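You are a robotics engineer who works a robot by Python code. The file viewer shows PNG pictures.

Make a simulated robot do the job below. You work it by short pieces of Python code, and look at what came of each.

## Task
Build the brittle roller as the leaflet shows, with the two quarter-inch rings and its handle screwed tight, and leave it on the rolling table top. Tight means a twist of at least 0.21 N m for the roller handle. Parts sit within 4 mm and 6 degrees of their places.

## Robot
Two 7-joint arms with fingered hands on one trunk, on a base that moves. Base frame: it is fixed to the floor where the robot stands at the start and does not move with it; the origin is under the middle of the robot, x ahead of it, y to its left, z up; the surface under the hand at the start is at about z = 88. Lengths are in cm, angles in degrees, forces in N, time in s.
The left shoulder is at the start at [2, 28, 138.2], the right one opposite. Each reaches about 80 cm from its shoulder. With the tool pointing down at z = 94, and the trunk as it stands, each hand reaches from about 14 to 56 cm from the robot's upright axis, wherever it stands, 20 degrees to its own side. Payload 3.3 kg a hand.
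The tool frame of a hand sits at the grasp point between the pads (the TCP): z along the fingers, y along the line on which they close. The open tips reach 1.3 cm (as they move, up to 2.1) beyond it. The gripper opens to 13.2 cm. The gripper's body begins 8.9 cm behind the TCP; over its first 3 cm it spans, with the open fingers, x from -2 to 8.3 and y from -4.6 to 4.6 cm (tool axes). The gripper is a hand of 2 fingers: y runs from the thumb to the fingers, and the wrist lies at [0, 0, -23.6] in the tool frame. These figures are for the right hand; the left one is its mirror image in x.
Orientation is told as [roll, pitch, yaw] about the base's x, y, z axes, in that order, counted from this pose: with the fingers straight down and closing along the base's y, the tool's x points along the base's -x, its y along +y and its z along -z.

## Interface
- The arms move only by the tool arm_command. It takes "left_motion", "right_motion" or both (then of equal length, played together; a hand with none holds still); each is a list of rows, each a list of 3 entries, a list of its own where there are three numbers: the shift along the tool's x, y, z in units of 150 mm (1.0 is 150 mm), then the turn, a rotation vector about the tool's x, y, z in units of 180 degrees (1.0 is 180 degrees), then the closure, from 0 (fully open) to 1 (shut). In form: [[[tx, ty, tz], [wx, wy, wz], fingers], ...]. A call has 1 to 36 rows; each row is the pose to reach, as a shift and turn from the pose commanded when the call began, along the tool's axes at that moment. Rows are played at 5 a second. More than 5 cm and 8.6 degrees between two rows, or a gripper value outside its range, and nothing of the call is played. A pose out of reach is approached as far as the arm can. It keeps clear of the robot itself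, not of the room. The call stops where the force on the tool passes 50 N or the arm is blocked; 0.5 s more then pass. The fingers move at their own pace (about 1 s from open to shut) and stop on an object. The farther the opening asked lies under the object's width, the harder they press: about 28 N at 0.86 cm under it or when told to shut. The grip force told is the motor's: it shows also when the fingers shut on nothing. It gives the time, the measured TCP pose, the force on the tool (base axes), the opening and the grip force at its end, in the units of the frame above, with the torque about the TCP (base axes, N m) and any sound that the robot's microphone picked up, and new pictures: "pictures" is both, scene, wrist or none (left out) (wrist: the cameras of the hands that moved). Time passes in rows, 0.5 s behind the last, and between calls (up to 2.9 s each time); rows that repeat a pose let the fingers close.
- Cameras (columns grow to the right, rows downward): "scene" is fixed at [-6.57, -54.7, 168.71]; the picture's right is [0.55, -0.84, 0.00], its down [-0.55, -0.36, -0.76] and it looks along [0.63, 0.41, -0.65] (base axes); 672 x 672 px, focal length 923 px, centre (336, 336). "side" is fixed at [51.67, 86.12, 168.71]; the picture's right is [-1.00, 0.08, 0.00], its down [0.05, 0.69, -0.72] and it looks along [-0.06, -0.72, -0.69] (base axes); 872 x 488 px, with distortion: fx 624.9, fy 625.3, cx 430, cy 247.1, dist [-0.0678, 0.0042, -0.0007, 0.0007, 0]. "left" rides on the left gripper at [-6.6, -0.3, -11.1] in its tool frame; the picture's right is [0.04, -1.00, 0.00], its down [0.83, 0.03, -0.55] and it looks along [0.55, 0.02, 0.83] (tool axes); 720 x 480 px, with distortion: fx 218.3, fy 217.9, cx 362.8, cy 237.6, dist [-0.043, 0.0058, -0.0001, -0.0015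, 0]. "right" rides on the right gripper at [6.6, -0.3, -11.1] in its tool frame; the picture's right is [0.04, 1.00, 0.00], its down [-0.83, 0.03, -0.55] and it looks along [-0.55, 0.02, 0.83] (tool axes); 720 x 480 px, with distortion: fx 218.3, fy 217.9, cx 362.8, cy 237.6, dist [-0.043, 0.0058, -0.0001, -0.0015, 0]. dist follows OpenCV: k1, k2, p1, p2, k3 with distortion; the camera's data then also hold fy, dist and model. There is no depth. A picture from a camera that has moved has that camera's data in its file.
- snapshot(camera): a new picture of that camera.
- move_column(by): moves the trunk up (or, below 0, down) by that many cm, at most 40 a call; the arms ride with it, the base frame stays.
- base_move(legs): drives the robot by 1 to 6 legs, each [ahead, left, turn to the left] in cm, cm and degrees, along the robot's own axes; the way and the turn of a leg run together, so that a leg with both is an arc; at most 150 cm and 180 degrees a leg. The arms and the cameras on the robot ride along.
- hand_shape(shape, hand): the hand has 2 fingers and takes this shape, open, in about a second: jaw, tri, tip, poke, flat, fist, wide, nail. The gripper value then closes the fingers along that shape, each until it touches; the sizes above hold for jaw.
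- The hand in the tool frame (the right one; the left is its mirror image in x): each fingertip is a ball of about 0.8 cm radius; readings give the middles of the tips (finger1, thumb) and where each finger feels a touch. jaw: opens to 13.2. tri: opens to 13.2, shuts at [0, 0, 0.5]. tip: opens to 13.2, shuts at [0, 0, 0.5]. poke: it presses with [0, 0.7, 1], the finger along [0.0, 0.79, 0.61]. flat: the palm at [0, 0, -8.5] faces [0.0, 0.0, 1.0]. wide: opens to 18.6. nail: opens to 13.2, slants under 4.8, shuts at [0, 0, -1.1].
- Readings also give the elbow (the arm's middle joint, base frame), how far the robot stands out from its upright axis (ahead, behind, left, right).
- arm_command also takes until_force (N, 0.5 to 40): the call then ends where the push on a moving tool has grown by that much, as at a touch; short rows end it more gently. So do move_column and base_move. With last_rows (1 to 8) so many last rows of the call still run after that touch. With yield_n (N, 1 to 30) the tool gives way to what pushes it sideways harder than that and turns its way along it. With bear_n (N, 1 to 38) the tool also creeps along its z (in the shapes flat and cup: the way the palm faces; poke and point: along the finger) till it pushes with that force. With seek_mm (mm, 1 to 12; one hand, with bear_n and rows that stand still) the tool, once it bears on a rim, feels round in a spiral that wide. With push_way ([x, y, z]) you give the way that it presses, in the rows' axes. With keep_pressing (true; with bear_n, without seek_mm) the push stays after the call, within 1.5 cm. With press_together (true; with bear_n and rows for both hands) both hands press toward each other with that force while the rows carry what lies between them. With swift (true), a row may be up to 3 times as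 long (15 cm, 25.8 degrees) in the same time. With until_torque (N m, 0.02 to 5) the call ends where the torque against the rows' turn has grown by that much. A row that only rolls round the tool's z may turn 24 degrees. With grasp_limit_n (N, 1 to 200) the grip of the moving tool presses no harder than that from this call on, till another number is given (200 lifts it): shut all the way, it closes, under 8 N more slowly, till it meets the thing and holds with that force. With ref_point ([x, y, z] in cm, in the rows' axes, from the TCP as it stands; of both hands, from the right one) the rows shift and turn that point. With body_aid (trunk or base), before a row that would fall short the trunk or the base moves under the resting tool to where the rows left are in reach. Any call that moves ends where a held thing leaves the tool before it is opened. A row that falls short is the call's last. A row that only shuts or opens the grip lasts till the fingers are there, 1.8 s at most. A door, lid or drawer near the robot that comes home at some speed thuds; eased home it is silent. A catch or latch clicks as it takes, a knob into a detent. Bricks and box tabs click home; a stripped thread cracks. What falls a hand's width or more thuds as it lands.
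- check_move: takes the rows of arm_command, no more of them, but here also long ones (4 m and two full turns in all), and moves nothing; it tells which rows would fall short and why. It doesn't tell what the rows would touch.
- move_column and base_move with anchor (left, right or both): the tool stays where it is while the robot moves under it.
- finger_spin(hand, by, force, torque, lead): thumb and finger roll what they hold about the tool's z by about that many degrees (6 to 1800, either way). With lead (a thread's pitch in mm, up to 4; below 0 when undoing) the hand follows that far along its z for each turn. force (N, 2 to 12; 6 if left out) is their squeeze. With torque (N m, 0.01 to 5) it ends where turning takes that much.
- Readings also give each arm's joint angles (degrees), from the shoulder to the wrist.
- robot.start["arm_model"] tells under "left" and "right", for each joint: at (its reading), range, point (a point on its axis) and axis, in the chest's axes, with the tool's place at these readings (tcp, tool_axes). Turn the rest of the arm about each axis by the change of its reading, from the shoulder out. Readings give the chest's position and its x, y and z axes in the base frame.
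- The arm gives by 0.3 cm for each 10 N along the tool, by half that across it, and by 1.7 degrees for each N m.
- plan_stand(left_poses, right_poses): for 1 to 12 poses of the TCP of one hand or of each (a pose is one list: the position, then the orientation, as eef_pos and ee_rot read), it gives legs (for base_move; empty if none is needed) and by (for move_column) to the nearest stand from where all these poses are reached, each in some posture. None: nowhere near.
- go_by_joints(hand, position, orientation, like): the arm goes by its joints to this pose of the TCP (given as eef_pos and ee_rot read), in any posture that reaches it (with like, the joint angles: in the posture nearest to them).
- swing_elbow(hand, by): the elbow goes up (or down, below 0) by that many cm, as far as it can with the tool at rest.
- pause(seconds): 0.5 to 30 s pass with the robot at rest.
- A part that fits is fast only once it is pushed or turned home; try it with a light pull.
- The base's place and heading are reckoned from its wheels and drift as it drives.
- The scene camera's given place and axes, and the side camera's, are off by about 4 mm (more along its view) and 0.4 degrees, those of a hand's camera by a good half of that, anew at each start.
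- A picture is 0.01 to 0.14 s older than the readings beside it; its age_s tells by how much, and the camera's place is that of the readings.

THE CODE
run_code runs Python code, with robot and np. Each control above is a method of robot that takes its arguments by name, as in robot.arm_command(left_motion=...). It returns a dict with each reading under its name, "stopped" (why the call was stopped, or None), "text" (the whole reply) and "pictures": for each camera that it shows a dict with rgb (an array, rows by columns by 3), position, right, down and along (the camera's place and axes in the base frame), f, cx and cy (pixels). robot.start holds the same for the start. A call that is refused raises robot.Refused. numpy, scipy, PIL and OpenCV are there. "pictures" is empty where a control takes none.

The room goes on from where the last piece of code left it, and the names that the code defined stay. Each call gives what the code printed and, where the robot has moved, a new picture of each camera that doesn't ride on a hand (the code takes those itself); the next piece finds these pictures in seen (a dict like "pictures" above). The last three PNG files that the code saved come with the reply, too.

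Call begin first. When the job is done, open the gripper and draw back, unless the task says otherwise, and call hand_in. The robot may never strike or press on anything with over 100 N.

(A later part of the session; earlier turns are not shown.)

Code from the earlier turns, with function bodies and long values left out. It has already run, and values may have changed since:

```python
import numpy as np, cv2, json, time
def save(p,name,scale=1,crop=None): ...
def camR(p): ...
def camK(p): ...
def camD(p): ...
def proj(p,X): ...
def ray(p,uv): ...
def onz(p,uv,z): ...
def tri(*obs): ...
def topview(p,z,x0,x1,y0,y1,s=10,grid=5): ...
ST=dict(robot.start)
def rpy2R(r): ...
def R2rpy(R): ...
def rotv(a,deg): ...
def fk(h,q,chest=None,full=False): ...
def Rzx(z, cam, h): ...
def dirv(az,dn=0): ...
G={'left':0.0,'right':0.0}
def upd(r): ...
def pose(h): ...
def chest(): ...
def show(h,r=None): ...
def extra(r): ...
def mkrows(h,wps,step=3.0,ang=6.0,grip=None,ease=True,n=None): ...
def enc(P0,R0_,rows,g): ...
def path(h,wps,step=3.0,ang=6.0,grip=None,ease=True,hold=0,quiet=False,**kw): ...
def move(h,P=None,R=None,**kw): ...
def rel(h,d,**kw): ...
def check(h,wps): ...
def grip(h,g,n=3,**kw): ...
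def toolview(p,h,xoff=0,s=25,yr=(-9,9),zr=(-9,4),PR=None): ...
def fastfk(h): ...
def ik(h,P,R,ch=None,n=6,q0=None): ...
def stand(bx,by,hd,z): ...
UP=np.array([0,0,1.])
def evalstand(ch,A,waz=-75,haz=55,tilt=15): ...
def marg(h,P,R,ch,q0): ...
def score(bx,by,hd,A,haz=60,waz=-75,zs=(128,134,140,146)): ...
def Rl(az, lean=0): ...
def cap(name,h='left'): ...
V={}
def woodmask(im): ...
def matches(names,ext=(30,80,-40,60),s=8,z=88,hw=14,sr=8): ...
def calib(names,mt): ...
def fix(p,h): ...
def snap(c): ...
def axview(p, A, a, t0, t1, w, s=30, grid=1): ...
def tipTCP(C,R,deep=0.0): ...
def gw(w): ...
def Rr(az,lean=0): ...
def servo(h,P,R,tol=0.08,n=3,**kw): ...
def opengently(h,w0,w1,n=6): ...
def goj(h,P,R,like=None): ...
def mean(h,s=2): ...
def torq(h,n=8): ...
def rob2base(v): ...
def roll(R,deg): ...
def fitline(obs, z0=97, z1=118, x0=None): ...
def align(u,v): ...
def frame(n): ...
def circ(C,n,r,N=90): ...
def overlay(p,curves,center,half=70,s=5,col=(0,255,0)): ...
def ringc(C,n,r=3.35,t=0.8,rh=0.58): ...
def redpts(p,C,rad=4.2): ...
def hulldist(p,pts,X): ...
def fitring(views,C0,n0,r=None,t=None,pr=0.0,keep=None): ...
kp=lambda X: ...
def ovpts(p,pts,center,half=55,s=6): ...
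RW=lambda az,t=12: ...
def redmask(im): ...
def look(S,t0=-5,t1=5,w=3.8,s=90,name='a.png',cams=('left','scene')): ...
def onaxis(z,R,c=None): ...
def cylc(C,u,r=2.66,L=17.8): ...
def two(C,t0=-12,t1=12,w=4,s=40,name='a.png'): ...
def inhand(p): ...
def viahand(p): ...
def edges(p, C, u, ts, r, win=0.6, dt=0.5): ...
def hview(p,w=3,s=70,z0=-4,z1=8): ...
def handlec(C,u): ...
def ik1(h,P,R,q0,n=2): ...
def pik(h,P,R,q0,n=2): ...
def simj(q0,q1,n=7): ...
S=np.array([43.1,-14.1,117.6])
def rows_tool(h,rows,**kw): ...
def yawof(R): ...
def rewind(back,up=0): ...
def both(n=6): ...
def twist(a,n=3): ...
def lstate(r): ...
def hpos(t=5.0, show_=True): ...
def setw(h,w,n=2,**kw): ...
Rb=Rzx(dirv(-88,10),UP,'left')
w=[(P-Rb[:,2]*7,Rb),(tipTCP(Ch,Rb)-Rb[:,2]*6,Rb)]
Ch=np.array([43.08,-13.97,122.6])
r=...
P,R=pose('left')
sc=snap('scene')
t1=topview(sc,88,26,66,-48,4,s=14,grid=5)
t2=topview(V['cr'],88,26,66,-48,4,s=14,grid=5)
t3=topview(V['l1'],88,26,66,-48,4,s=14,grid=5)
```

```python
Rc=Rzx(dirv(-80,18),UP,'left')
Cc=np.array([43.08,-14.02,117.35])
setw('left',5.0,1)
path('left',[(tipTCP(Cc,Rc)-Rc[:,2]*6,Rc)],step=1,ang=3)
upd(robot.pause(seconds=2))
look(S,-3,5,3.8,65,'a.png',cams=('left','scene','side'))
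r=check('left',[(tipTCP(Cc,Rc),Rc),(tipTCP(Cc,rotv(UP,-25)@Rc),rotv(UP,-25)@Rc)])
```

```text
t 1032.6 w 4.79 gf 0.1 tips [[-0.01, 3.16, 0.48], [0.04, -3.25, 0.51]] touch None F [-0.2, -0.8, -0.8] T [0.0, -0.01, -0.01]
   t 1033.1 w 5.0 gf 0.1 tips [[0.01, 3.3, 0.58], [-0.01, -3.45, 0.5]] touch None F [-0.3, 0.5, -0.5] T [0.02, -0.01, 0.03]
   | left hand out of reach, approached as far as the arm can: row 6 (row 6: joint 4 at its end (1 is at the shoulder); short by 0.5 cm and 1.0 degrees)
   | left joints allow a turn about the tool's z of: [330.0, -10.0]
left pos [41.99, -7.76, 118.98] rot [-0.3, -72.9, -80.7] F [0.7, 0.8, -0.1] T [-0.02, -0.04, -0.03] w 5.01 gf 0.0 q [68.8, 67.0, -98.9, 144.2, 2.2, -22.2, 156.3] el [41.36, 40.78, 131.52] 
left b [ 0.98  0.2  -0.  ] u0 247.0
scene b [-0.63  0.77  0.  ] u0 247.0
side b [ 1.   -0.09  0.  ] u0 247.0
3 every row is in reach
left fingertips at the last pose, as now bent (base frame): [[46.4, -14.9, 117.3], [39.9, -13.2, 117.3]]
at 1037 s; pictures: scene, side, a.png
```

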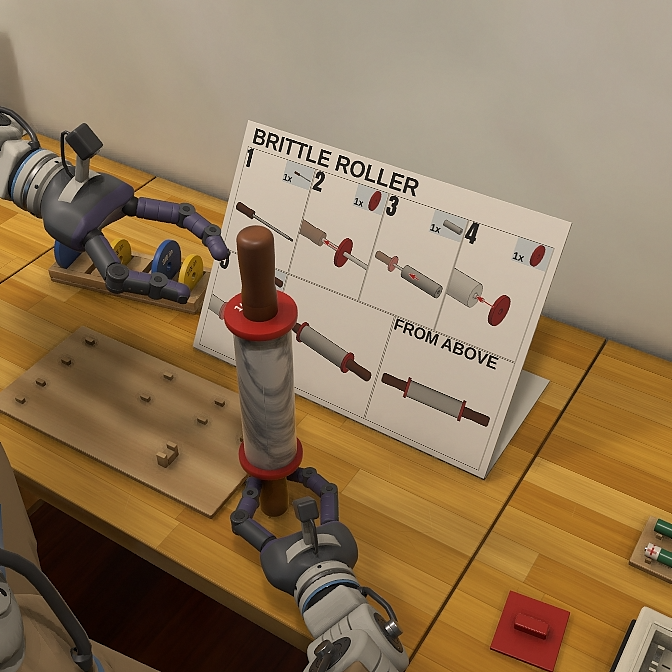

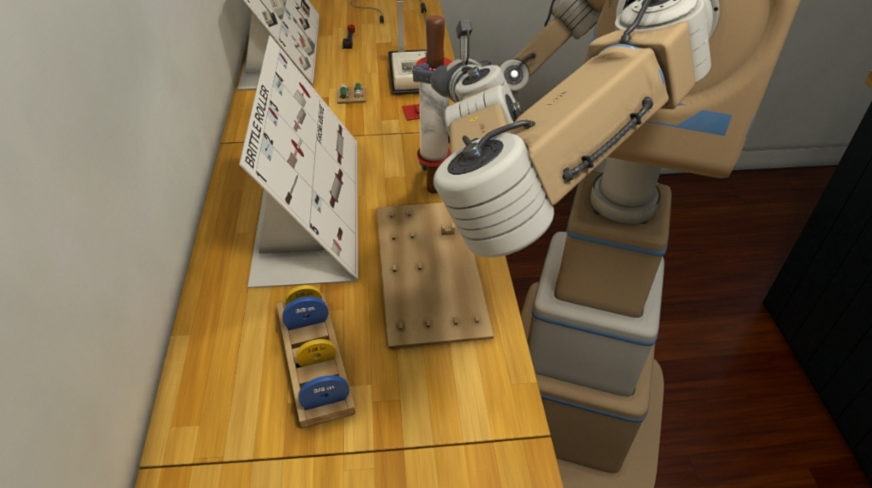

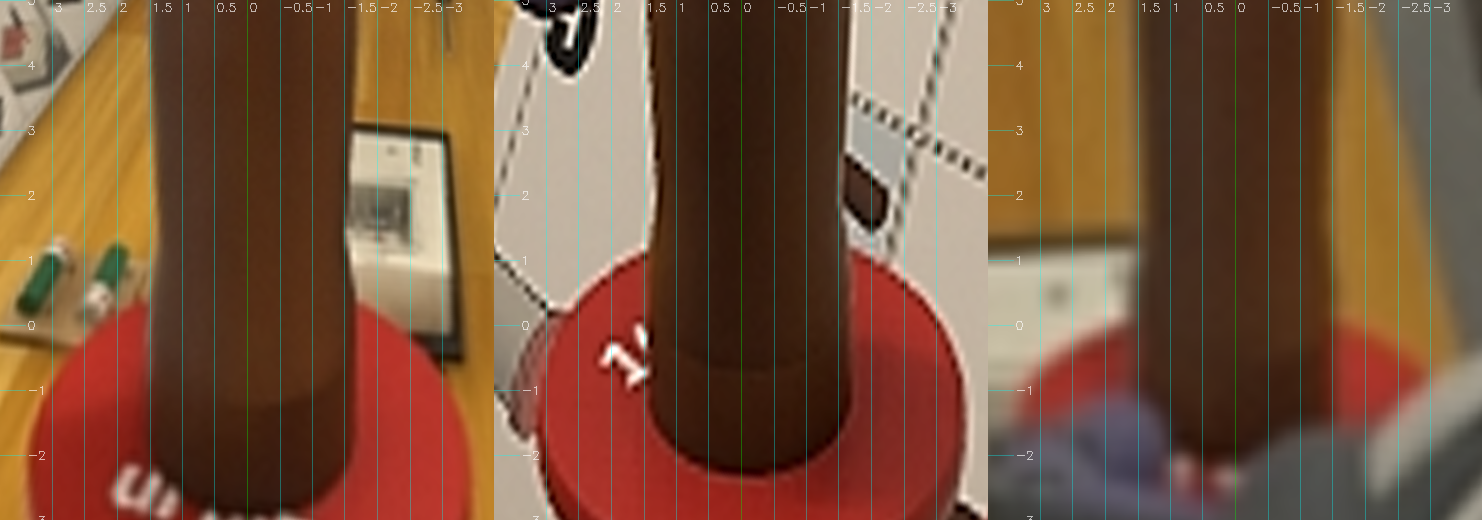

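```python
Rc=Rzx(dirv(-84,15),UP,'left')
Cc=np.array([43.07,-13.98,117.3])
r=path('left',[(tipTCP(Cc,Rc)-Rc[:,2]*3,Rc),(tipTCP(Cc,Rc),Rc)],step=0.6,until_force=3)
servo('left',tipTCP(Cc,Rc),Rc,tol=0.1,n=2)
setw('left',3.7,1); setw('left',2.7,2,grasp_limit_n=200)
for k in range(3): both(2)
look(S,-3,5,3.8,65,'a.png',cams=('left','scene'))
```

```text
| left joints allow a turn about the tool's z of: [330.0, -10.0]
left pos [43.1, -13.51, 117.42] rot [1.2, -74.8, -85.2] F [0.6, 0.3, 0.4] T [0.03, 0.0, 0.0] w 5.01 gf 0.0 q [66.5, 53.8, -97.3, 132.9, 4.1, -20.9, 154.7] el [44.32, 35.26, 128.92] 
left pos [43.1, -13.51, 117.42] rot [1.2, -74.8, -85.2] F [0.6, 0.3, 0.4] T [0.03, 0.0, 0.0] w 5.01 gf 0.0 q [66.5, 53.8, -97.3, 132.9, 4.1, -20.9, 154.7] el [44.32, 35.26, 128.92] 
   t 1040.8 w 3.71 gf 0.1 tips [[0.02, 2.7, 0.6], [0.03, -2.77, 0.46]] touch None F [-0.4, 0.2, -0.2] T [0.02, -0.01, 0.0]
   t 1041.3 w 3.69 gf 0.1 tips [[0.02, 2.7, 0.6], [0.03, -2.77, 0.46]] touch None F [-0.1, 0.0, -0.2] T [0.01, 0.0, 0.03]
   t 1042.5 w 3.11 gf 14.5 tips [[0.03, 2.32, 0.54], [0.0, -2.42, 0.41]] touch None F [-0.3, -0.2, -0.5] T [0.01, 0.01, 0.02]
   t 1043.0 w 3.06 gf 11.9 tips [[0.03, 2.32, 0.54], [0.0, -2.42, 0.41]] touch None F [-0.3, -0.4, 0.0] T [-0.01, -0.03, 0.05]
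  yaw 95.0 TL [0.03 0.02 0.05] TR [-0.03 -0.01 -0.06] FL [-0.1 -0.5  0.1] FR [ 0.3  0.8 -0.7] tipsL [2.32, -2.42] tipsR [[1.99, 0.45], [-1.99, 0.36]] 3.07 12.4
  yaw 95.0 TL [-0.01  0.01  0.  ] TR [-0.01 -0.02 -0.01] FL [ 0.2 -0.2  0.2] FR [ 0.   0.6 -0.4] tipsL [2.32, -2.31] tipsR [[1.99, 0.45], [-1.99, 0.36]] 3.06 9.7
  yaw 94.8 TL [ 0.01  0.   -0.01] TR [-0.02 -0.04 -0.01] FL [-0.1 -0.8 -0. ] FR [ 0.1  1.  -0.4] tipsL [2.19, -2.28] tipsR [[1.99, 0.45], [-1.99, 0.36]] 3.05 9.5
left b [ 0.99  0.15 -0.  ] u0 247.0
scene b [-0.63  0.77  0.  ] u0 247.0
at 1046 s; pictures: scene, side, a.png
```

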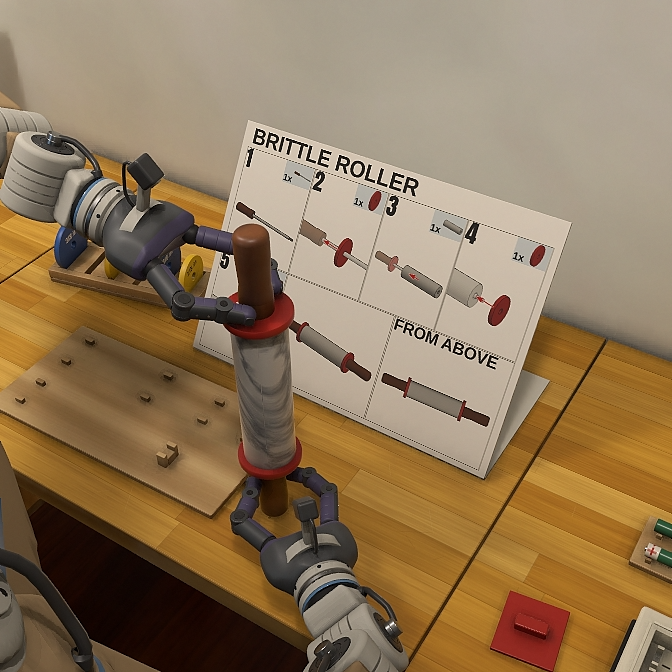

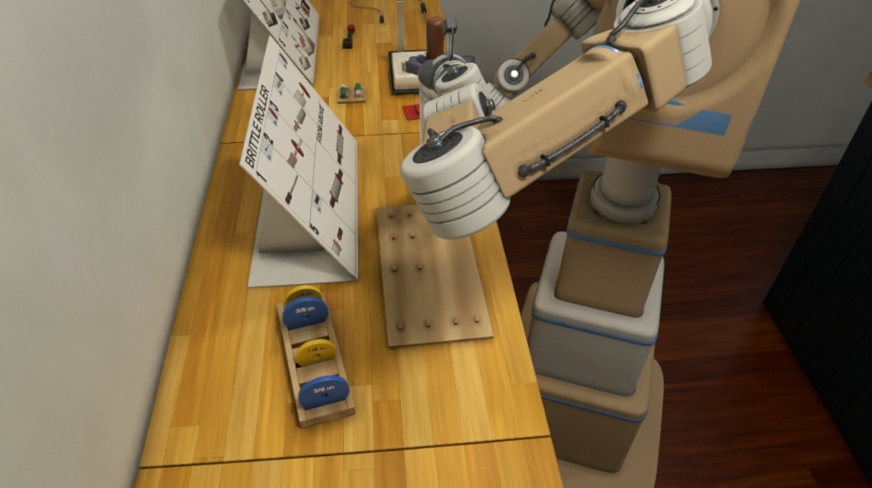

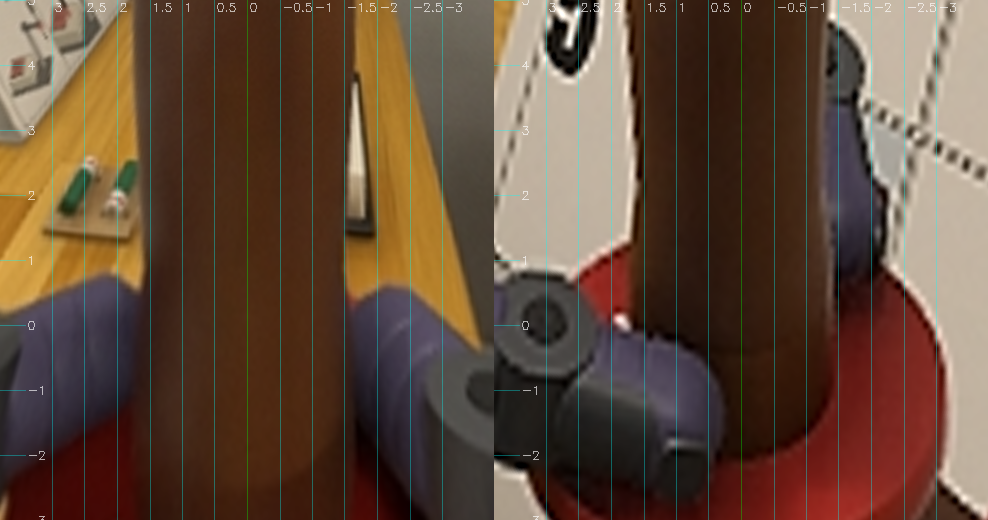

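```python
def yawstep(h,a,n=2,depth=0.2,**kw):
    P,R=pose(h); u=R.T@UP
    rr=[[[0,0,0],[float(x) for x in u*(a*k/n)/180],float(G[h])] for k in range(1,n+1)]
    r=upd(robot.arm_command(**{h+'_motion':rr},ref_point=[0,0,float(depth)],**kw))
    print('step',a,'TL',r['left_ft_torque'],'TR',r['right_ft_torque'],'gf',r[h+'_grasp_force'],r['stopped'] or '', [l for l in r['text'].split('\n') if 'sound' in l.lower()])
    return r
for k in range(4):
    yawstep('left',-2.5); L,Rr_=both(2)
    if ST['left_grasp_force']<5: break
look(S,-3,5,3.8,65,'a.png',cams=('left','scene'))
```

```text
step -2.5 TL [0.02, -0.03, 0.03] TR [0.01, -0.05, 0.01] gf 7.6  []
  yaw 93.1 TL [-0.01 -0.03  0.01] TR [-0.04 -0.03  0.04] FL [ 0.  -0.6  0.2] FR [-0.   1.6 -0.6] tipsL [2.19, -2.3] tipsR [[1.99, 0.45], [-2.14, 0.44]] 2.82 4.1
left b [ 0.99  0.11 -0.  ] u0 247.0
scene b [-0.63  0.77  0.  ] u0 247.0
at 1048 s; pictures: scene, side, a.png
```

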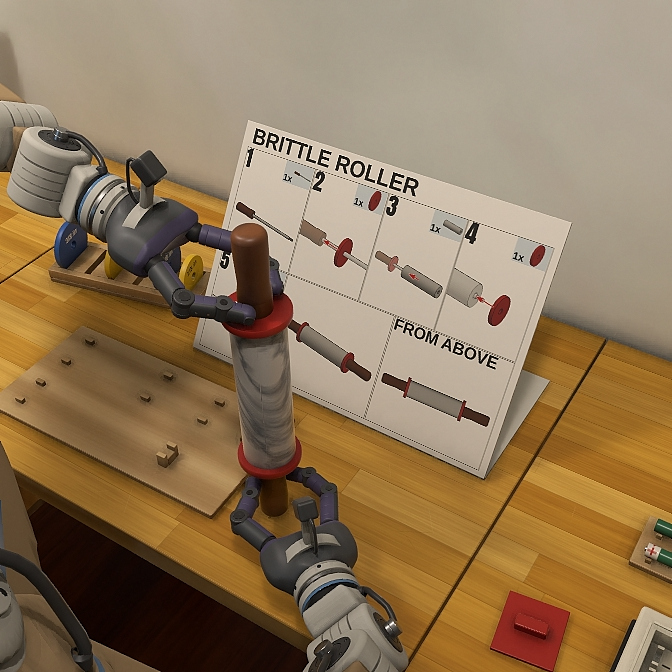

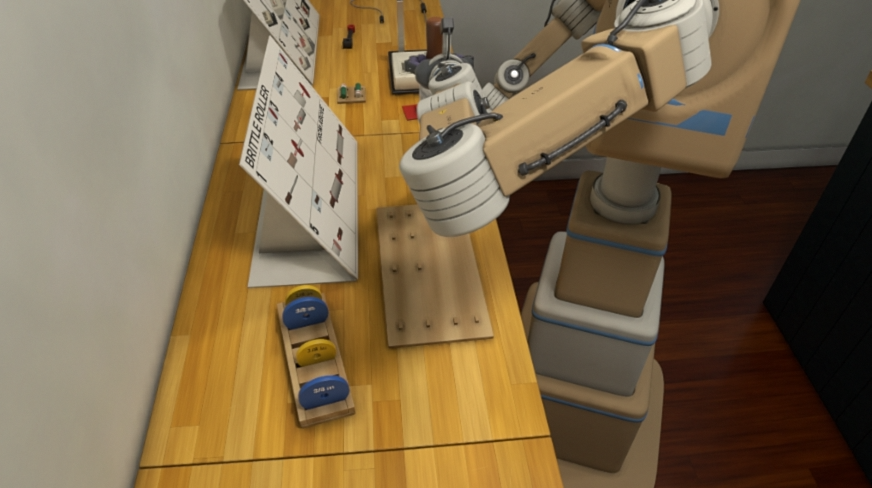

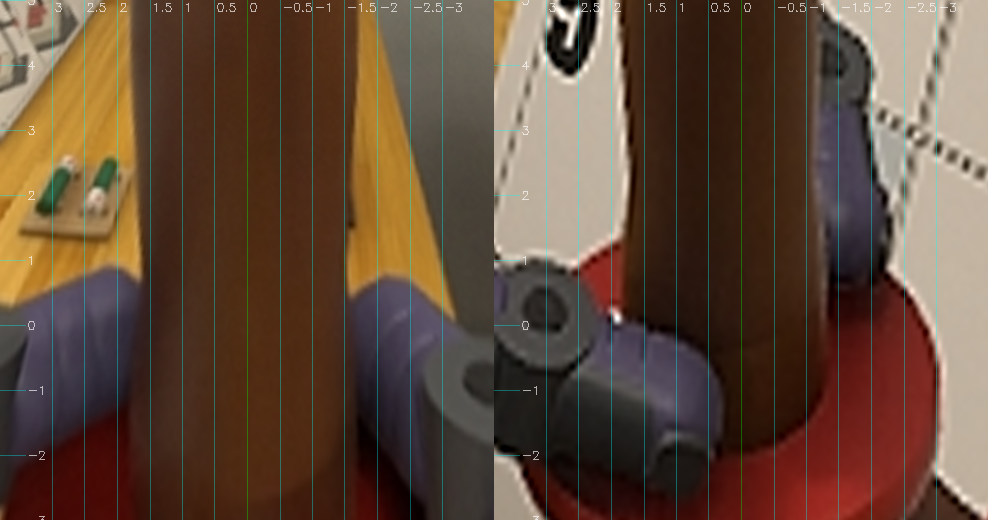

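```python
opengently('left',2.9,7.5,7)
P,R=pose('left'); path('left',[(P-R[:,2]*4.5,R),(np.array([42.5,-7.5,113.]),Rb)],step=1.2)
both(2)
def arcpose(B,az,th,rel_,L=25.6,cam=UP,deep=1.5):
    # th: tilt of the roller from upright; rel_: extra downward pitch of the hand
    a=dirv(az); u=UP*np.cos(np.radians(th))+a*np.sin(np.radians(th)); n=a*np.cos(np.radians(th))-UP*np.sin(np.radians(th))
    t=np.radians(th); r0=0.8; rho=0.76
    # rounded end: rim torus centre
    c0=np.array([B[0],B[1],88+rho])+a*(r0+rho*t)
    E=c0-n*r0-u*rho
    C=E+u*L
    tt=np.radians(th+rel_); z=a*np.cos(tt)-UP*np.sin(tt); up=a*np.sin(tt)+UP*np.cos(tt)
    R=Rzx(z,up if cam is UP else -up,'left')
    return C+n*deep-z*0.5,R,E,u
import time
def score(ch,B,az,verbose=False):
    m=[]; q=[60,50,-110,115,20,0,140]
    poses=[arcpose(A_,az-10,0,8)[:2]]+[arcpose(B,az,th,r_)[:2] for th,r_ in((0,8),(30,0),(60,-8),(86,-14))]
    c,C=ch
    for P,R in poses:
        e,mg,q,ps=ik1('left',C.T@(P-c),C.T@R,q,40); m.append(mg if e<0.1 else -e)
        if verbose: print('L',P.round(0),round(e,1),round(mg),q.round(0),(c+C@ps[3]).round(0))
    q=ST['right_joint angles']
    for P,a in((A_,55),(B,50)):
        e,mg,q,ps=ik1('right',C.T@(np.array([P[0],P[1],93.1])-c),C.T@Rzx(dirv(a,7),UP,'right'),q,40); m.append(mg if e<0.1 else -e)
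        if verbose: print('R',round(e,1),round(mg),q.round(0),(c+C@ps[3]).round(0))
    return m
A_=np.array([43.1,-14.1]); B=np.array([34.8,-6.0]); res=[]; t=time.time()
for hd in (-22,-35,-48):
  for bx in (0,4,8):
    for by in (-3,-9,-15,-21):
      if (np.array([37-bx,-31-by])@dirv(hd)[:2])<33.5: continue
      for z in (130,138):
        m=score(stand(bx,by,hd,z),B,-58); res.append((min(m),hd,bx,by,z,np.round(m)))
res.sort(key=lambda a:-a[0]); print(time.time()-t)
for r_ in res[:10]: print(r_)
print('now',np.round(score(chest(),B,-58,True)))
```

```text
| left joints allow a turn about the tool's z of: [330.0, -10.0]
left pos [43.13, -13.6, 117.36] rot [0.6, -74.9, -86.9] F [-0.5, 0.3, 0.4] T [0.02, 0.01, 0.01] w 7.42 gf 0.1 q [67.7, 54.2, -97.2, 131.4, 2.2, -16.9, 156.0] el [44.52, 35.36, 129.47] 
   | left joints allow a turn about the tool's z of: [310.0, -30.0]
left pos [42.46, -7.29, 112.95] rot [0.4, -80.1, -88.6] F [0.1, 0.7, 0.5] T [0.02, 0.02, 0.02] w 7.44 gf 0.1 q [54.4, 64.6, -100.2, 127.5, 13.4, 2.5, 141.4] el [40.37, 40.81, 127.83] 
  yaw 91.5 TL [ 0.02 -0.01  0.02] TR [ 0.01 -0.01 -0.03] FL [-0.  -0.1 -0.1] FR [ 0.1 -0.2 -0.7] tipsL [4.47, -4.66] tipsR [[2.14, 0.51], [-2.02, 0.39]] 7.44 0.0
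14.389721155166626
(np.float64(-0.5063464191945132), -22, 0, -9, 138, array([22.,  2., 16., 21.,  0., -1., 24.]))
(np.float64(-1.009791993177291), -22, 4, -21, 138, array([12.,  2., -1.,  0., 21.,  3.,  7.]))
(np.float64(-1.393452462777018), -22, 4, -9, 138, array([16., -1., 10., 20.,  7., 25., 28.]))
(np.float64(-1.4249682420990246), -22, 4, -15, 138, array([13., -1.,  3., 14., 16., 17., 19.]))
(np.float64(-2.094256885125286), -35, 8, -3, 138, array([ 7., -2.,  6., 16.,  7., 18., 33.]))
(np.float64(-3.18592568025878), -22, 8, -9, 138, array([10., -3.,  6., 16.,  7., 33., 33.]))
(np.float64(-3.4090225290890506), -22, 0, -21, 138, array([19.,  6.,  5.,  7., 24., -3., -3.]))
(np.float64(-3.632912299614202), -35, 8, -9, 138, array([ 2., -4., -4., 23., 11., 15., 26.]))
(np.float64(-3.7334616143812576), -22, 0, -15, 138, array([19.,  2.,  9., 18., 16., -1., -4.]))
(np.float64(-4.050949203142071), -35, 0, -9, 138, array([12., -3.,  4., 23., 20., -4., 11.]))
L [ 43. -15. 114.] 0.0 16 [ 34.  41. -87. 128.  30. -29. 121.] [ 39.  33. 118.]
L [ 35.  -7. 114.] 1.4 0 [ -9.  39. -77. 144.  47. -19.  78.] [ 23.  38. 113.]
L [ 42. -18. 110.] 0.0 16 [ 13.  12. -61. 128.  31. -68.  89.] [ 29.  22. 109.]
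L [ 47. -26. 101.] 0.0 11 [ 22. -12. -38.  89.  -3. -75.  99.] [ 28.  10. 112.]
L [ 49. -29.  90.] 8.5 0 [ 51. -23. -29.  17.  -8. -55. 103.] [ 35.   2. 122.]
R 0.0 39 [ 29.  16. -67.  56. -20.  36. 110.] [ 10. -40. 112.]
R 0.0 40 [  7.  17. -61.  79. -13.  18.  99.] [  0. -37. 109.]
now [16. -1. 16. 11. -8. 39. 40.]
at 1055 s; pictures: scene, side
```

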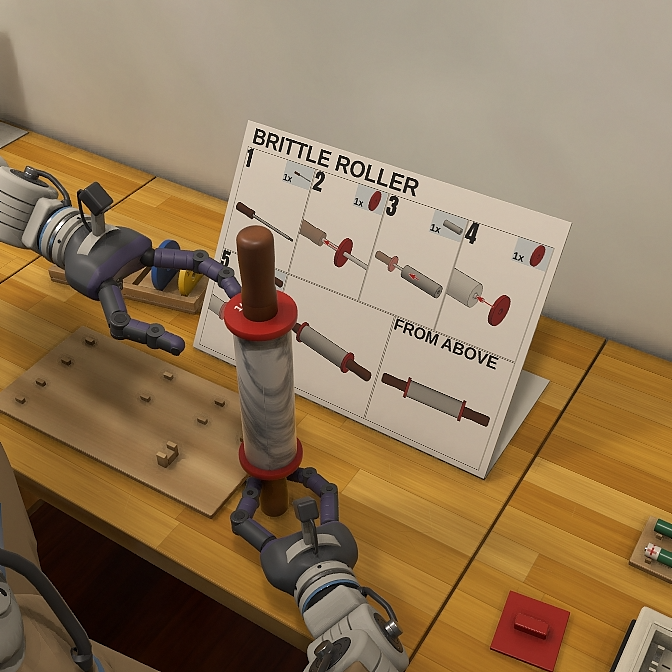

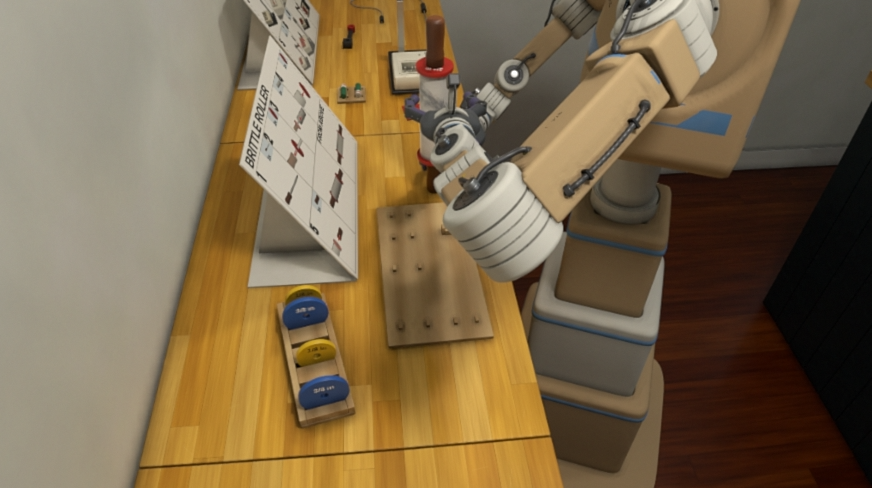

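```python
AZ=-57.; B=np.array([34.8,-6.2]); A_=np.array([43.08,-14.05]); TH1=26.
def rollerpose(b,th,lift=0):
    a=dirv(AZ); t=np.radians(th); u=UP*np.cos(t)+a*np.sin(t); n=a*np.cos(t)-UP*np.sin(t); r0=0.8; rho=0.76
    c0=np.array([b[0],b[1],88+rho+lift])+a*(r0+rho*t); E=c0-n*r0-u*rho
    return E,rotv(np.cross(UP,a),th),u,n
def leftpose(b,th,lift,rel_,daz,deep,L=25.5):
    E,Q,u,n=rollerpose(b,th,lift)
    R0=Rzx(dirv(AZ+daz,rel_),UP,'left'); R=Q@R0
    return E+u*L+Q@dirv(AZ+daz)*deep-R[:,2]*0.5,R
PR0,RR0=pose('right')
def rightpose(b,th,lift,spin):
    E,Q,u,n=rollerpose(b,th,lift); E0=np.array([A_[0],A_[1],88.]); Qs=Q@rotv(UP,spin)
    return E+Qs@(PR0-E0),Qs@RR0
def stage(s,lift):
    b=A_+(B-A_)*s
    return leftpose(b,TH1*s,lift,6*(1-s),-10*(1-s),2.4-0.5*min(1,s*2.5)),rightpose(b,TH1*s,lift,-20*s)
for s in (0,0.25,0.5,0.75,1):
    (Pl_,Rl_),(Pr_,Rr_)=stage(s,1.3 if 0<s<1 else 0); print(s,Pl_.round(1),Pr_.round(1),Rr_[:,2].round(2),Rr_[:,1].round(2))
Pl0,Rl0=stage(0,0)[0]
r=check('left',[(Pl0-Rl0[:,2]*7.5,Rl0),(Pl0,Rl0)]+[stage(s,1.3)[0] for s in (0.25,0.5,0.75,1)]+[leftpose(B,th,0,0,0,1.8) for th in (26,40,55)])
r=check('right',[stage(s,1.3)[1] for s in (0.25,0.5,0.75,1)]+[stage(1,0)[1],(stage(1,0)[1][0]-stage(1,0)[1][1][:,2]*6,None)])
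```

```text
0 [ 43.8 -15.8 113.6] [ 42.8 -14.4  93.1] [ 0.57  0.81 -0.13] [ 0.82 -0.58 -0.  ]
0.25 [ 43.3 -15.9 114.6] [ 41.  -12.8  94.5] [ 0.64  0.77 -0.09] [ 0.76 -0.64 -0.11]
0.5 [ 42.7 -16.2 114.1] [ 39.2 -11.3  94.5] [ 0.69  0.72 -0.08] [ 0.69 -0.69 -0.22]
0.75 [ 42.2 -16.5 113.2] [37.4 -9.8 94.5] [ 0.75  0.66 -0.08] [ 0.61 -0.72 -0.33]
1 [ 41.6 -16.7 110.7] [35.7 -8.3 93.1] [ 0.79  0.61 -0.1 ] [ 0.51 -0.74 -0.44]
11 left hand would fall short: row 7, 8, 11 (row 7: the arm would meet the robot's body; short by 1.3 cm and 6.0 degrees; another posture of the arm reaches the last pose; with body_aid the robot looks for a place from which the rows are in reach)
left fingertips at the last pose, as now bent (base frame): [[50.8, -22.6, 102.2], [43.1, -27.6, 102.2]]
6 every row is in reach
right fingertips at the last pose, as now bent (base frame): [[32.4, -13.2, 92.7], [30.3, -10.2, 94.5]]
at 1055 s; pictures: scene, side
```

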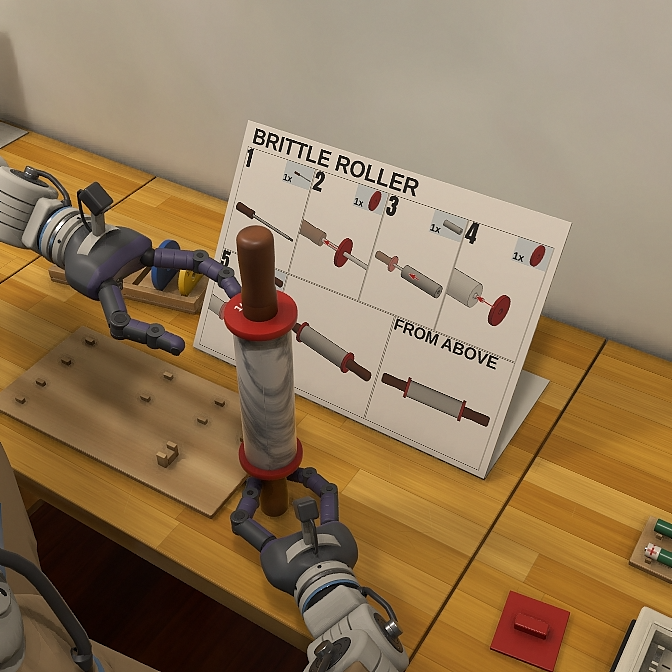

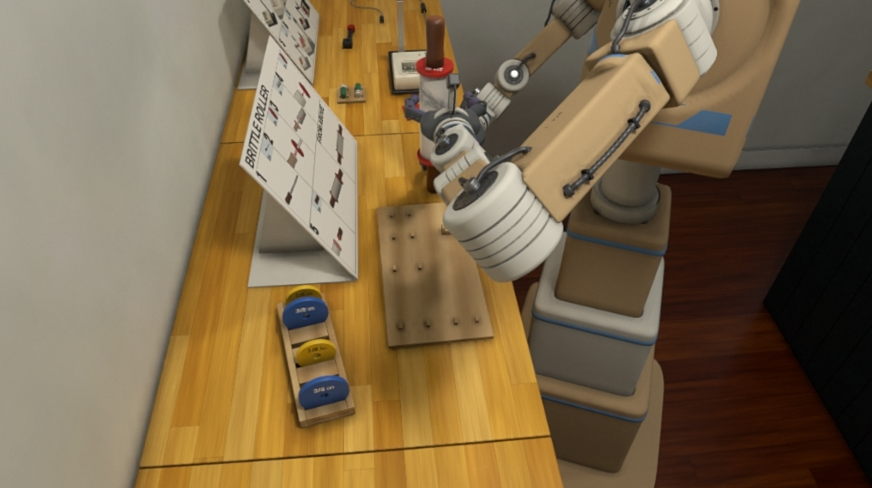

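```python
for daz in (-12,-20):
  for rel1 in (0,-10):
    def stage(s,lift):
        b=A_+(B-A_)*s
        return leftpose(b,TH1*s,lift,6*(1-s)+rel1*s,daz,2.4-0.5*min(1,s*2.5)),rightpose(b,TH1*s,lift,-20*s)
    Pl0,Rl0=stage(0,0)[0]; print(daz,rel1)
    r=check('left',[(Pl0-Rl0[:,2]*7.5,Rl0),(Pl0,Rl0)]+[stage(s,1.3)[0] for s in (0.25,0.5,0.75,1)]+[leftpose(B,th,0,rel1,daz,1.8) for th in (26,35,45,55,65)])
```

```text
-12 0
12 every row is in reach
left fingertips at the last pose, as now bent (base frame): [[51.7, -25.0, 97.5], [43.8, -29.2, 99.3]]
-12 -10
12 every row is in reach
left fingertips at the last pose, as now bent (base frame): [[51.7, -25.0, 97.5], [43.8, -29.2, 99.2]]
-20 0
11 every row is in reach
left fingertips at the last pose, as now bent (base frame): [[51.5, -25.4, 97.0], [43.6, -28.9, 99.9]]
-20 -10
11 every row is in reach
left fingertips at the last pose, as now bent (base frame): [[51.5, -25.4, 97.0], [43.6, -29.0, 99.9]]
at 1055 s; pictures: scene, side
```

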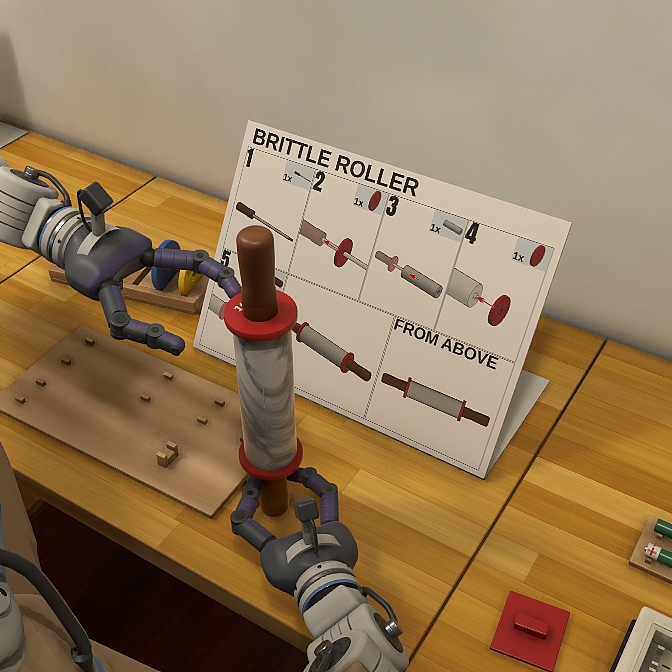

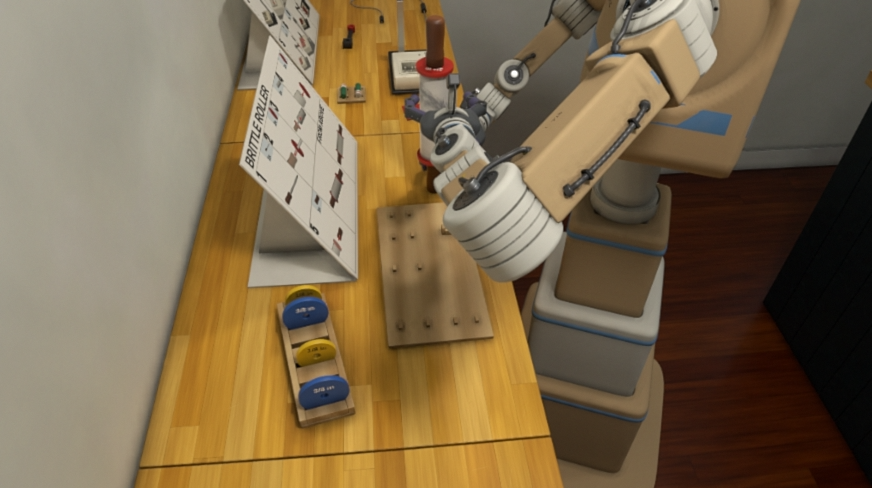

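```python
daz=-14; rel1=-5
def stage(s,lift):
    b=A_+(B-A_)*s
    return leftpose(b,TH1*s,lift,6*(1-s)+rel1*s,daz,2.4-0.5*min(1,s*2.5)),rightpose(b,TH1*s,lift,-20*s)
Pl0,Rl0=stage(0,0)[0]
setw('left',8.2,1)
path('left',[(Pl0-Rl0[:,2]*8,Rl0)],step=1.2,ang=3)
r=path('left',[(Pl0-Rl0[:,2]*3,Rl0),(Pl0,Rl0)],step=0.8,until_force=3)
p=cap('l','left')
if not r['stopped']:
    for w_ in (6.0,5.0,4.2): setw('left',w_,1,grasp_limit_n=200)
    both(2)
p2=cap('l2','left')
save(np.hstack([p['rgb'][40:480,140:580],p2['rgb'][40:480,140:580]]),'b.png',1.6)
```

```text
t 1055.3 w 8.02 gf 0.0 tips [[-0.01, 4.84, 0.54], [-0.01, -4.9, 0.55]] touch None F [0.7, 0.1, -0.1] T [0.04, -0.01, 0.01]
   t 1055.8 w 8.04 gf 0.1 tips [[0.02, 4.92, 0.49], [-0.01, -4.9, 0.55]] touch None F [0.2, -0.7, -0.4] T [0.01, -0.01, -0.01]
   | left joints allow a turn about the tool's z of: [290.0, -50.0]
left pos [41.12, -8.48, 114.34] rot [-1.2, -84.0, -69.9] F [-0.7, 0.4, -0.7] T [0.03, 0.02, -0.01] w 8.05 gf 0.0 q [36.4, 55.8, -99.6, 137.9, 38.8, -17.3, 118.5] el [38.4, 38.69, 121.8] 
   | left joints allow a turn about the tool's z of: [300.0, -40.0]
left pos [43.64, -15.89, 113.59] rot [-1.6, -84.1, -69.6] F [0.7, -0.3, 0.0] T [-0.02, 0.02, 0.02] w 8.05 gf 0.0 q [43.3, 41.6, -97.0, 125.6, 34.6, -24.2, 126.4] el [40.76, 31.95, 119.39] 
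   t 1063.1 w 5.97 gf 0.0 tips [[0.02, 3.8, 0.45], [-0.03, -3.79, 0.55]] touch None F [0.7, -0.2, 0.1] T [0.0, 0.01, 0.0]
   t 1063.6 w 6.0 gf 0.1 tips [[0.02, 3.8, 0.45], [-0.06, -3.85, 0.51]] touch None F [-1.0, 0.6, -0.8] T [-0.01, 0.02, 0.02]
   t 1064.3 w 4.17 gf 0.1 tips [[0.08, 2.55, 0.32], [-0.02, -2.75, 0.44]] touch None F [0.4, 0.6, -0.8] T [0.01, 0.01, 0.0]
   t 1064.9 w 5.0 gf 0.0 tips [[0.0, 3.28, 0.53], [0.01, -3.24, 0.51]] touch None F [0.4, -0.4, 0.5] T [-0.01, 0.0, 0.0]
   t 1065.6 w 4.05 gf 0.0 tips [[0.03, 2.67, 0.4], [0.06, -2.74, 0.33]] touch None F [-0.1, 0.2, 0.2] T [0.0, 0.0, 0.02]
   t 1066.1 w 4.14 gf 0.1 tips [[0.03, 2.84, 0.49], [0.0, -2.9, 0.52]] touch None F [-0.4, 0.4, -0.1] T [0.01, 0.03, 0.01]
  yaw 110.3 TL [0.01 0.01 0.01] TR [0.02 0.02 0.  ] FL [ 0.1 -0.1 -0.1] FR [ 0.   0.2 -1. ] tipsL [2.84, -2.9] tipsR [[1.97, 0.54], [-2.02, 0.39]] 4.14 0.0
at 1067 s; pictures: scene, side, b.png
```

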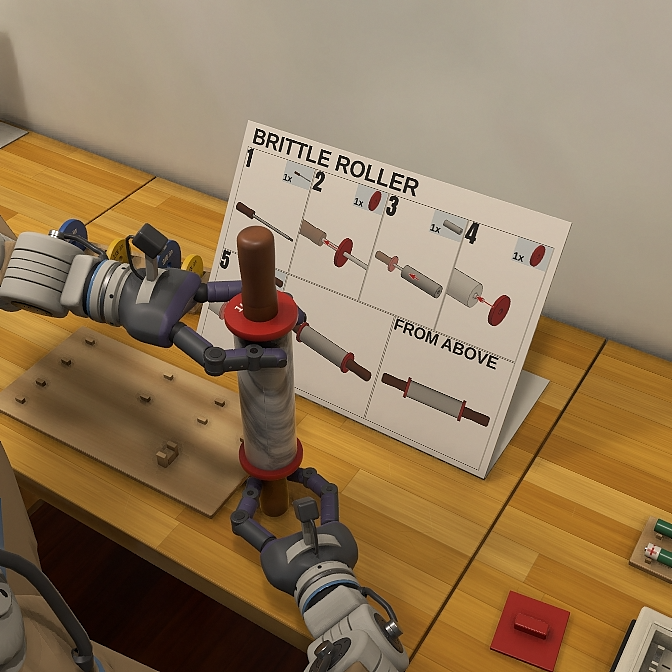

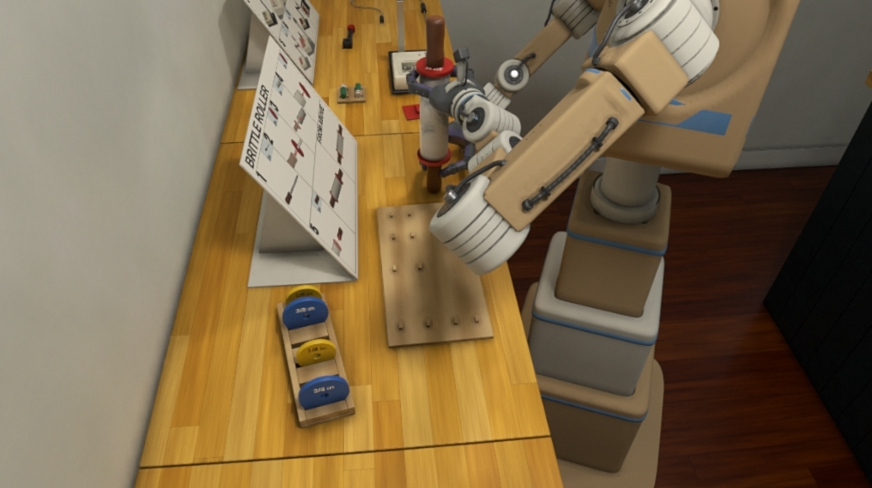

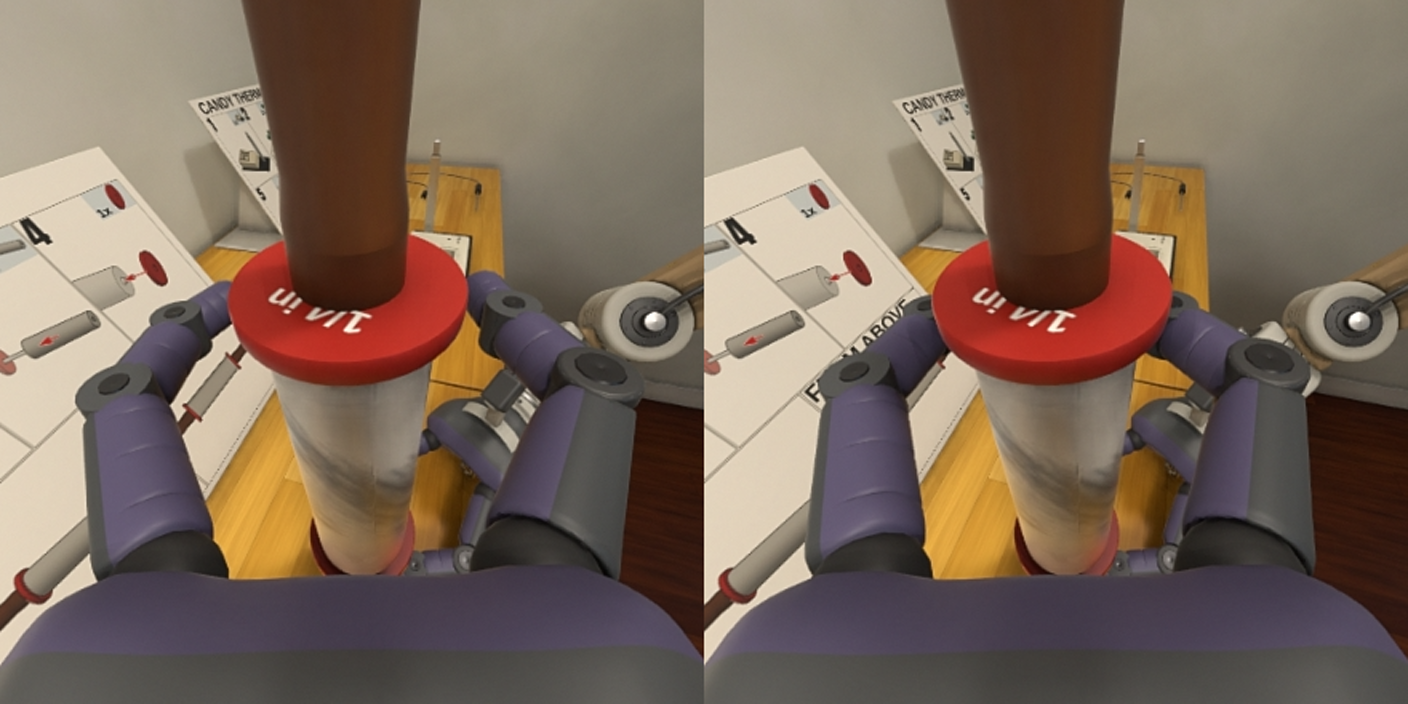

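```python
def path2(seq,**kw):
    # seq: list of ((Pl,Rl),(Pr,Rr))
    Pl_,Rl_=pose('left'); Pr_,Rr_=pose('right')
    r=upd(robot.arm_command(left_motion=enc(Pl_,Rl_,[s[0] for s in seq],G['left']),right_motion=enc(Pr_,Rr_,[s[1] for s in seq],G['right']),**kw))
    extra(r); show('left',r); show('right',r); return r
def ease(n): 
    s=np.arange(1,n+1)/n; return 0.5-0.5*np.cos(np.pi*s)
PR0,RR0=pose('right'); print(PR0,G)
path2([stage(0,1.3*s) for s in ease(10)])
both(2); print(ST['right_touch'])
path2([stage(0.25*s,1.3) for s in ease(12)])
both(2); print(ST['right_touch'])
pl=cap('l','left'); pr=cap('r','right'); save(np.hstack([pl['rgb'],pr['rgb']]),'b.png')
```

```text
[ 42.74 -14.38  93.13] {'left': 0.6806083650190113, 'right': 1.0}
   | left joints allow a turn about the tool's z of: [300.0, -40.0]
   | right joints allow a turn about the tool's z of: [130.0, -350.0]
left pos [43.77, -15.86, 114.83] rot [2.5, -84.0, -73.6] F [0.8, 0.3, 0.3] T [0.01, 0.0, -0.02] w 4.21 gf 0.1 q [44.5, 42.1, -96.2, 127.9, 33.5, -26.7, 126.5] el [41.14, 32.12, 120.17] 
right pos [42.75, -14.45, 94.19] rot [-0.8, 82.6, -126.2] F [-0.8, -0.3, -12.9] T [-0.1, 0.02, 0.01] w 2.71 gf 28.3 q [30.9, 21.5, -76.9, 65.8, -6.8, 32.4, 120.6] el [9.25, -42.81, 113.19] 
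  yaw 106.3 TL [ 0.04 -0.01 -0.03] TR [-0.11  0.03 -0.03] FL [0.7 0.3 0.3] FR [ -0.3   0.1 -13.4] tipsL [2.9, -3.0] tipsR [[1.97, 0.54], [-2.02, 0.39]] 4.21 0.0
[[0.01, 1.55, 0.52], [0.0, -1.48, 0.4]]
   | left joints allow a turn about the tool's z of: [300.0, -40.0]
   | right joints allow a turn about the tool's z of: [110.0, -340.0]
left pos [43.07, -15.91, 114.62] rot [-8.6, -80.4, -62.6] F [1.0, -0.7, 1.0] T [0.0, 0.0, -0.09] w 4.27 gf 0.0 q [46.2, 41.9, -95.9, 130.1, 30.3, -32.0, 129.9] el [41.61, 31.58, 120.48] 
right pos [40.97, -12.87, 94.76] rot [-51.6, 82.0, 178.4] F [-1.3, 0.7, -13.1] T [-0.16, -0.08, 0.04] w 2.71 gf 27.7 q [23.2, 22.4, -72.8, 72.8, -3.4, 27.6, 123.0] el [6.14, -42.17, 111.25] 
  yaw 117.4 TL [ 0.01 -0.01 -0.1 ] TR [-0.21 -0.05  0.04] FL [ 1.4 -0.6  0.6] FR [ -1.3   0.5 -13.9] tipsL [3.03, -3.0] tipsR [[2.16, 0.54], [-2.02, 0.39]] 4.27 0.1
[[0.04, 1.59, 0.37], [0.0, -1.47, 0.39]]
at 1074 s; pictures: scene, side, b.png
```

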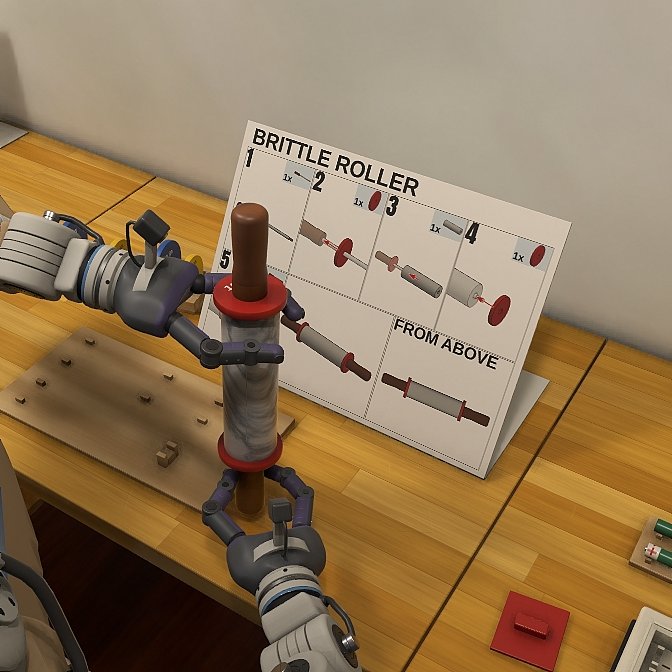

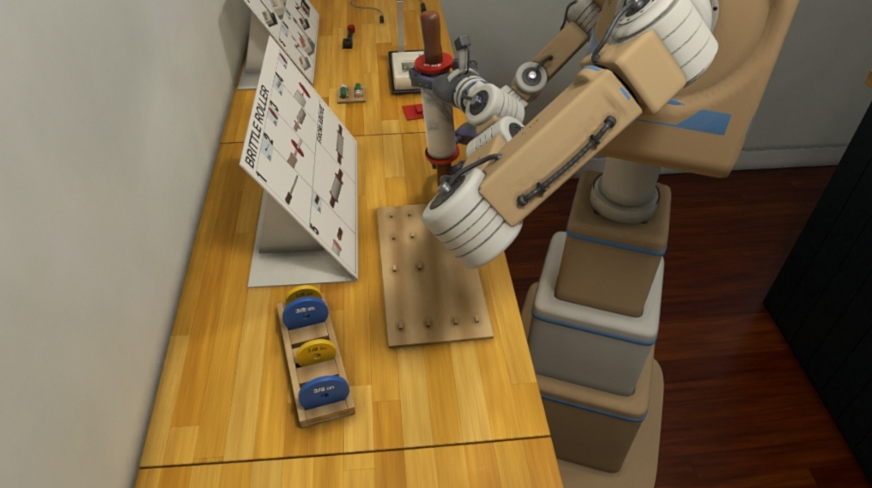

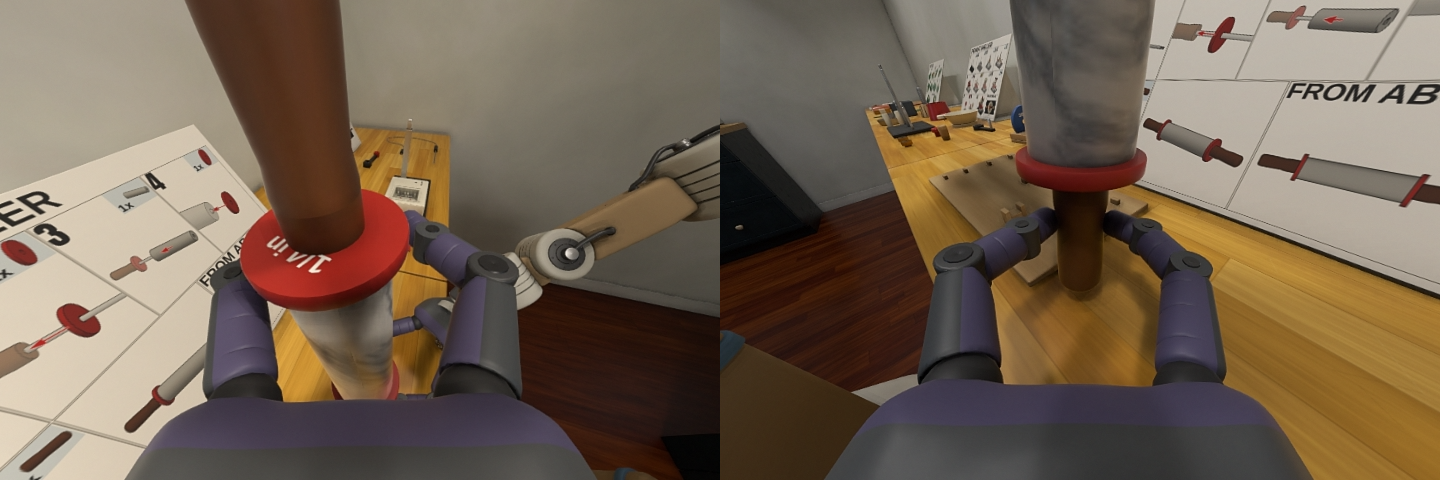

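```python
path2([stage(0.25+0.25*s,1.3) for s in ease(12)])
L,Rr_=both(2); print(ST['right_touch'])
pl0=cap('l0','left')
if np.linalg.norm(Rr_)<0.4:
    path2([stage(0.5+0.25*s,1.3) for s in ease(12)])
    both(2); print(ST['right_touch'])
pl=cap('l','left'); pr=cap('r','right'); save(np.hstack([pl0['rgb'][:,120:600],pl['rgb'][:,120:600],pr['rgb'][:,120:600]]),'b.png')
```

```text
| left joints allow a turn about the tool's z of: [310.0, -40.0]
   | right joints allow a turn about the tool's z of: [100.0, -340.0]
left pos [42.57, -16.37, 114.09] rot [-14.5, -76.5, -56.2] F [1.6, -1.6, -0.3] T [0.01, 0.01, -0.09] w 4.28 gf 0.0 q [47.3, 40.4, -95.6, 131.1, 27.6, -37.7, 133.5] el [42.12, 30.72, 120.49] 
right pos [39.14, -11.22, 94.32] rot [-70.9, 76.4, 154.2] F [-2.0, 1.1, -13.4] T [-0.18, -0.03, 0.03] w 2.71 gf 28.0 q [15.8, 22.0, -69.9, 77.6, 0.0, 23.1, 125.0] el [3.11, -40.98, 110.52] 
  yaw 123.7 TL [ 0.   -0.03 -0.1 ] TR [-0.12 -0.04  0.04] FL [ 1.9 -1.2  0.5] FR [ -1.3   1.6 -13.8] tipsL [3.03, -3.0] tipsR [[2.16, 0.54], [-2.02, 0.39]] 4.29 0.1
[[-0.04, 1.62, 0.39], [-0.01, -1.45, 0.39]]
   | left joints allow a turn about the tool's z of: [310.0, -30.0]
   | right joints allow a turn about the tool's z of: [90.0, -340.0]
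left pos [41.94, -16.63, 113.14] rot [-15.1, -72.6, -55.8] F [2.6, -1.5, -0.6] T [-0.03, 0.03, -0.12] w 4.34 gf 0.0 q [50.7, 39.6, -97.4, 131.5, 23.8, -41.8, 139.3] el [42.98, 30.07, 121.32] 
right pos [37.37, -10.05, 94.57] rot [-77.9, 70.1, 142.8] F [-2.0, 2.3, -13.1] T [-0.12, -0.06, 0.07] w 2.71 gf 28.3 q [10.0, 21.6, -70.1, 82.2, 5.8, 19.0, 128.4] el [0.91, -39.66, 109.32] 
  yaw 124.3 TL [-0.03  0.03 -0.13] TR [-0.17 -0.06  0.09] FL [ 2.3 -2.3 -0.6] FR [ -2.4   1.8 -12.6] tipsL [3.14, -3.0] tipsR [[2.16, 0.54], [-2.02, 0.39]] 4.34 0.1
[[-0.06, 1.62, 0.42], [-0.05, -1.5, 0.36]]
at 1081 s; pictures: scene, side, b.png
```

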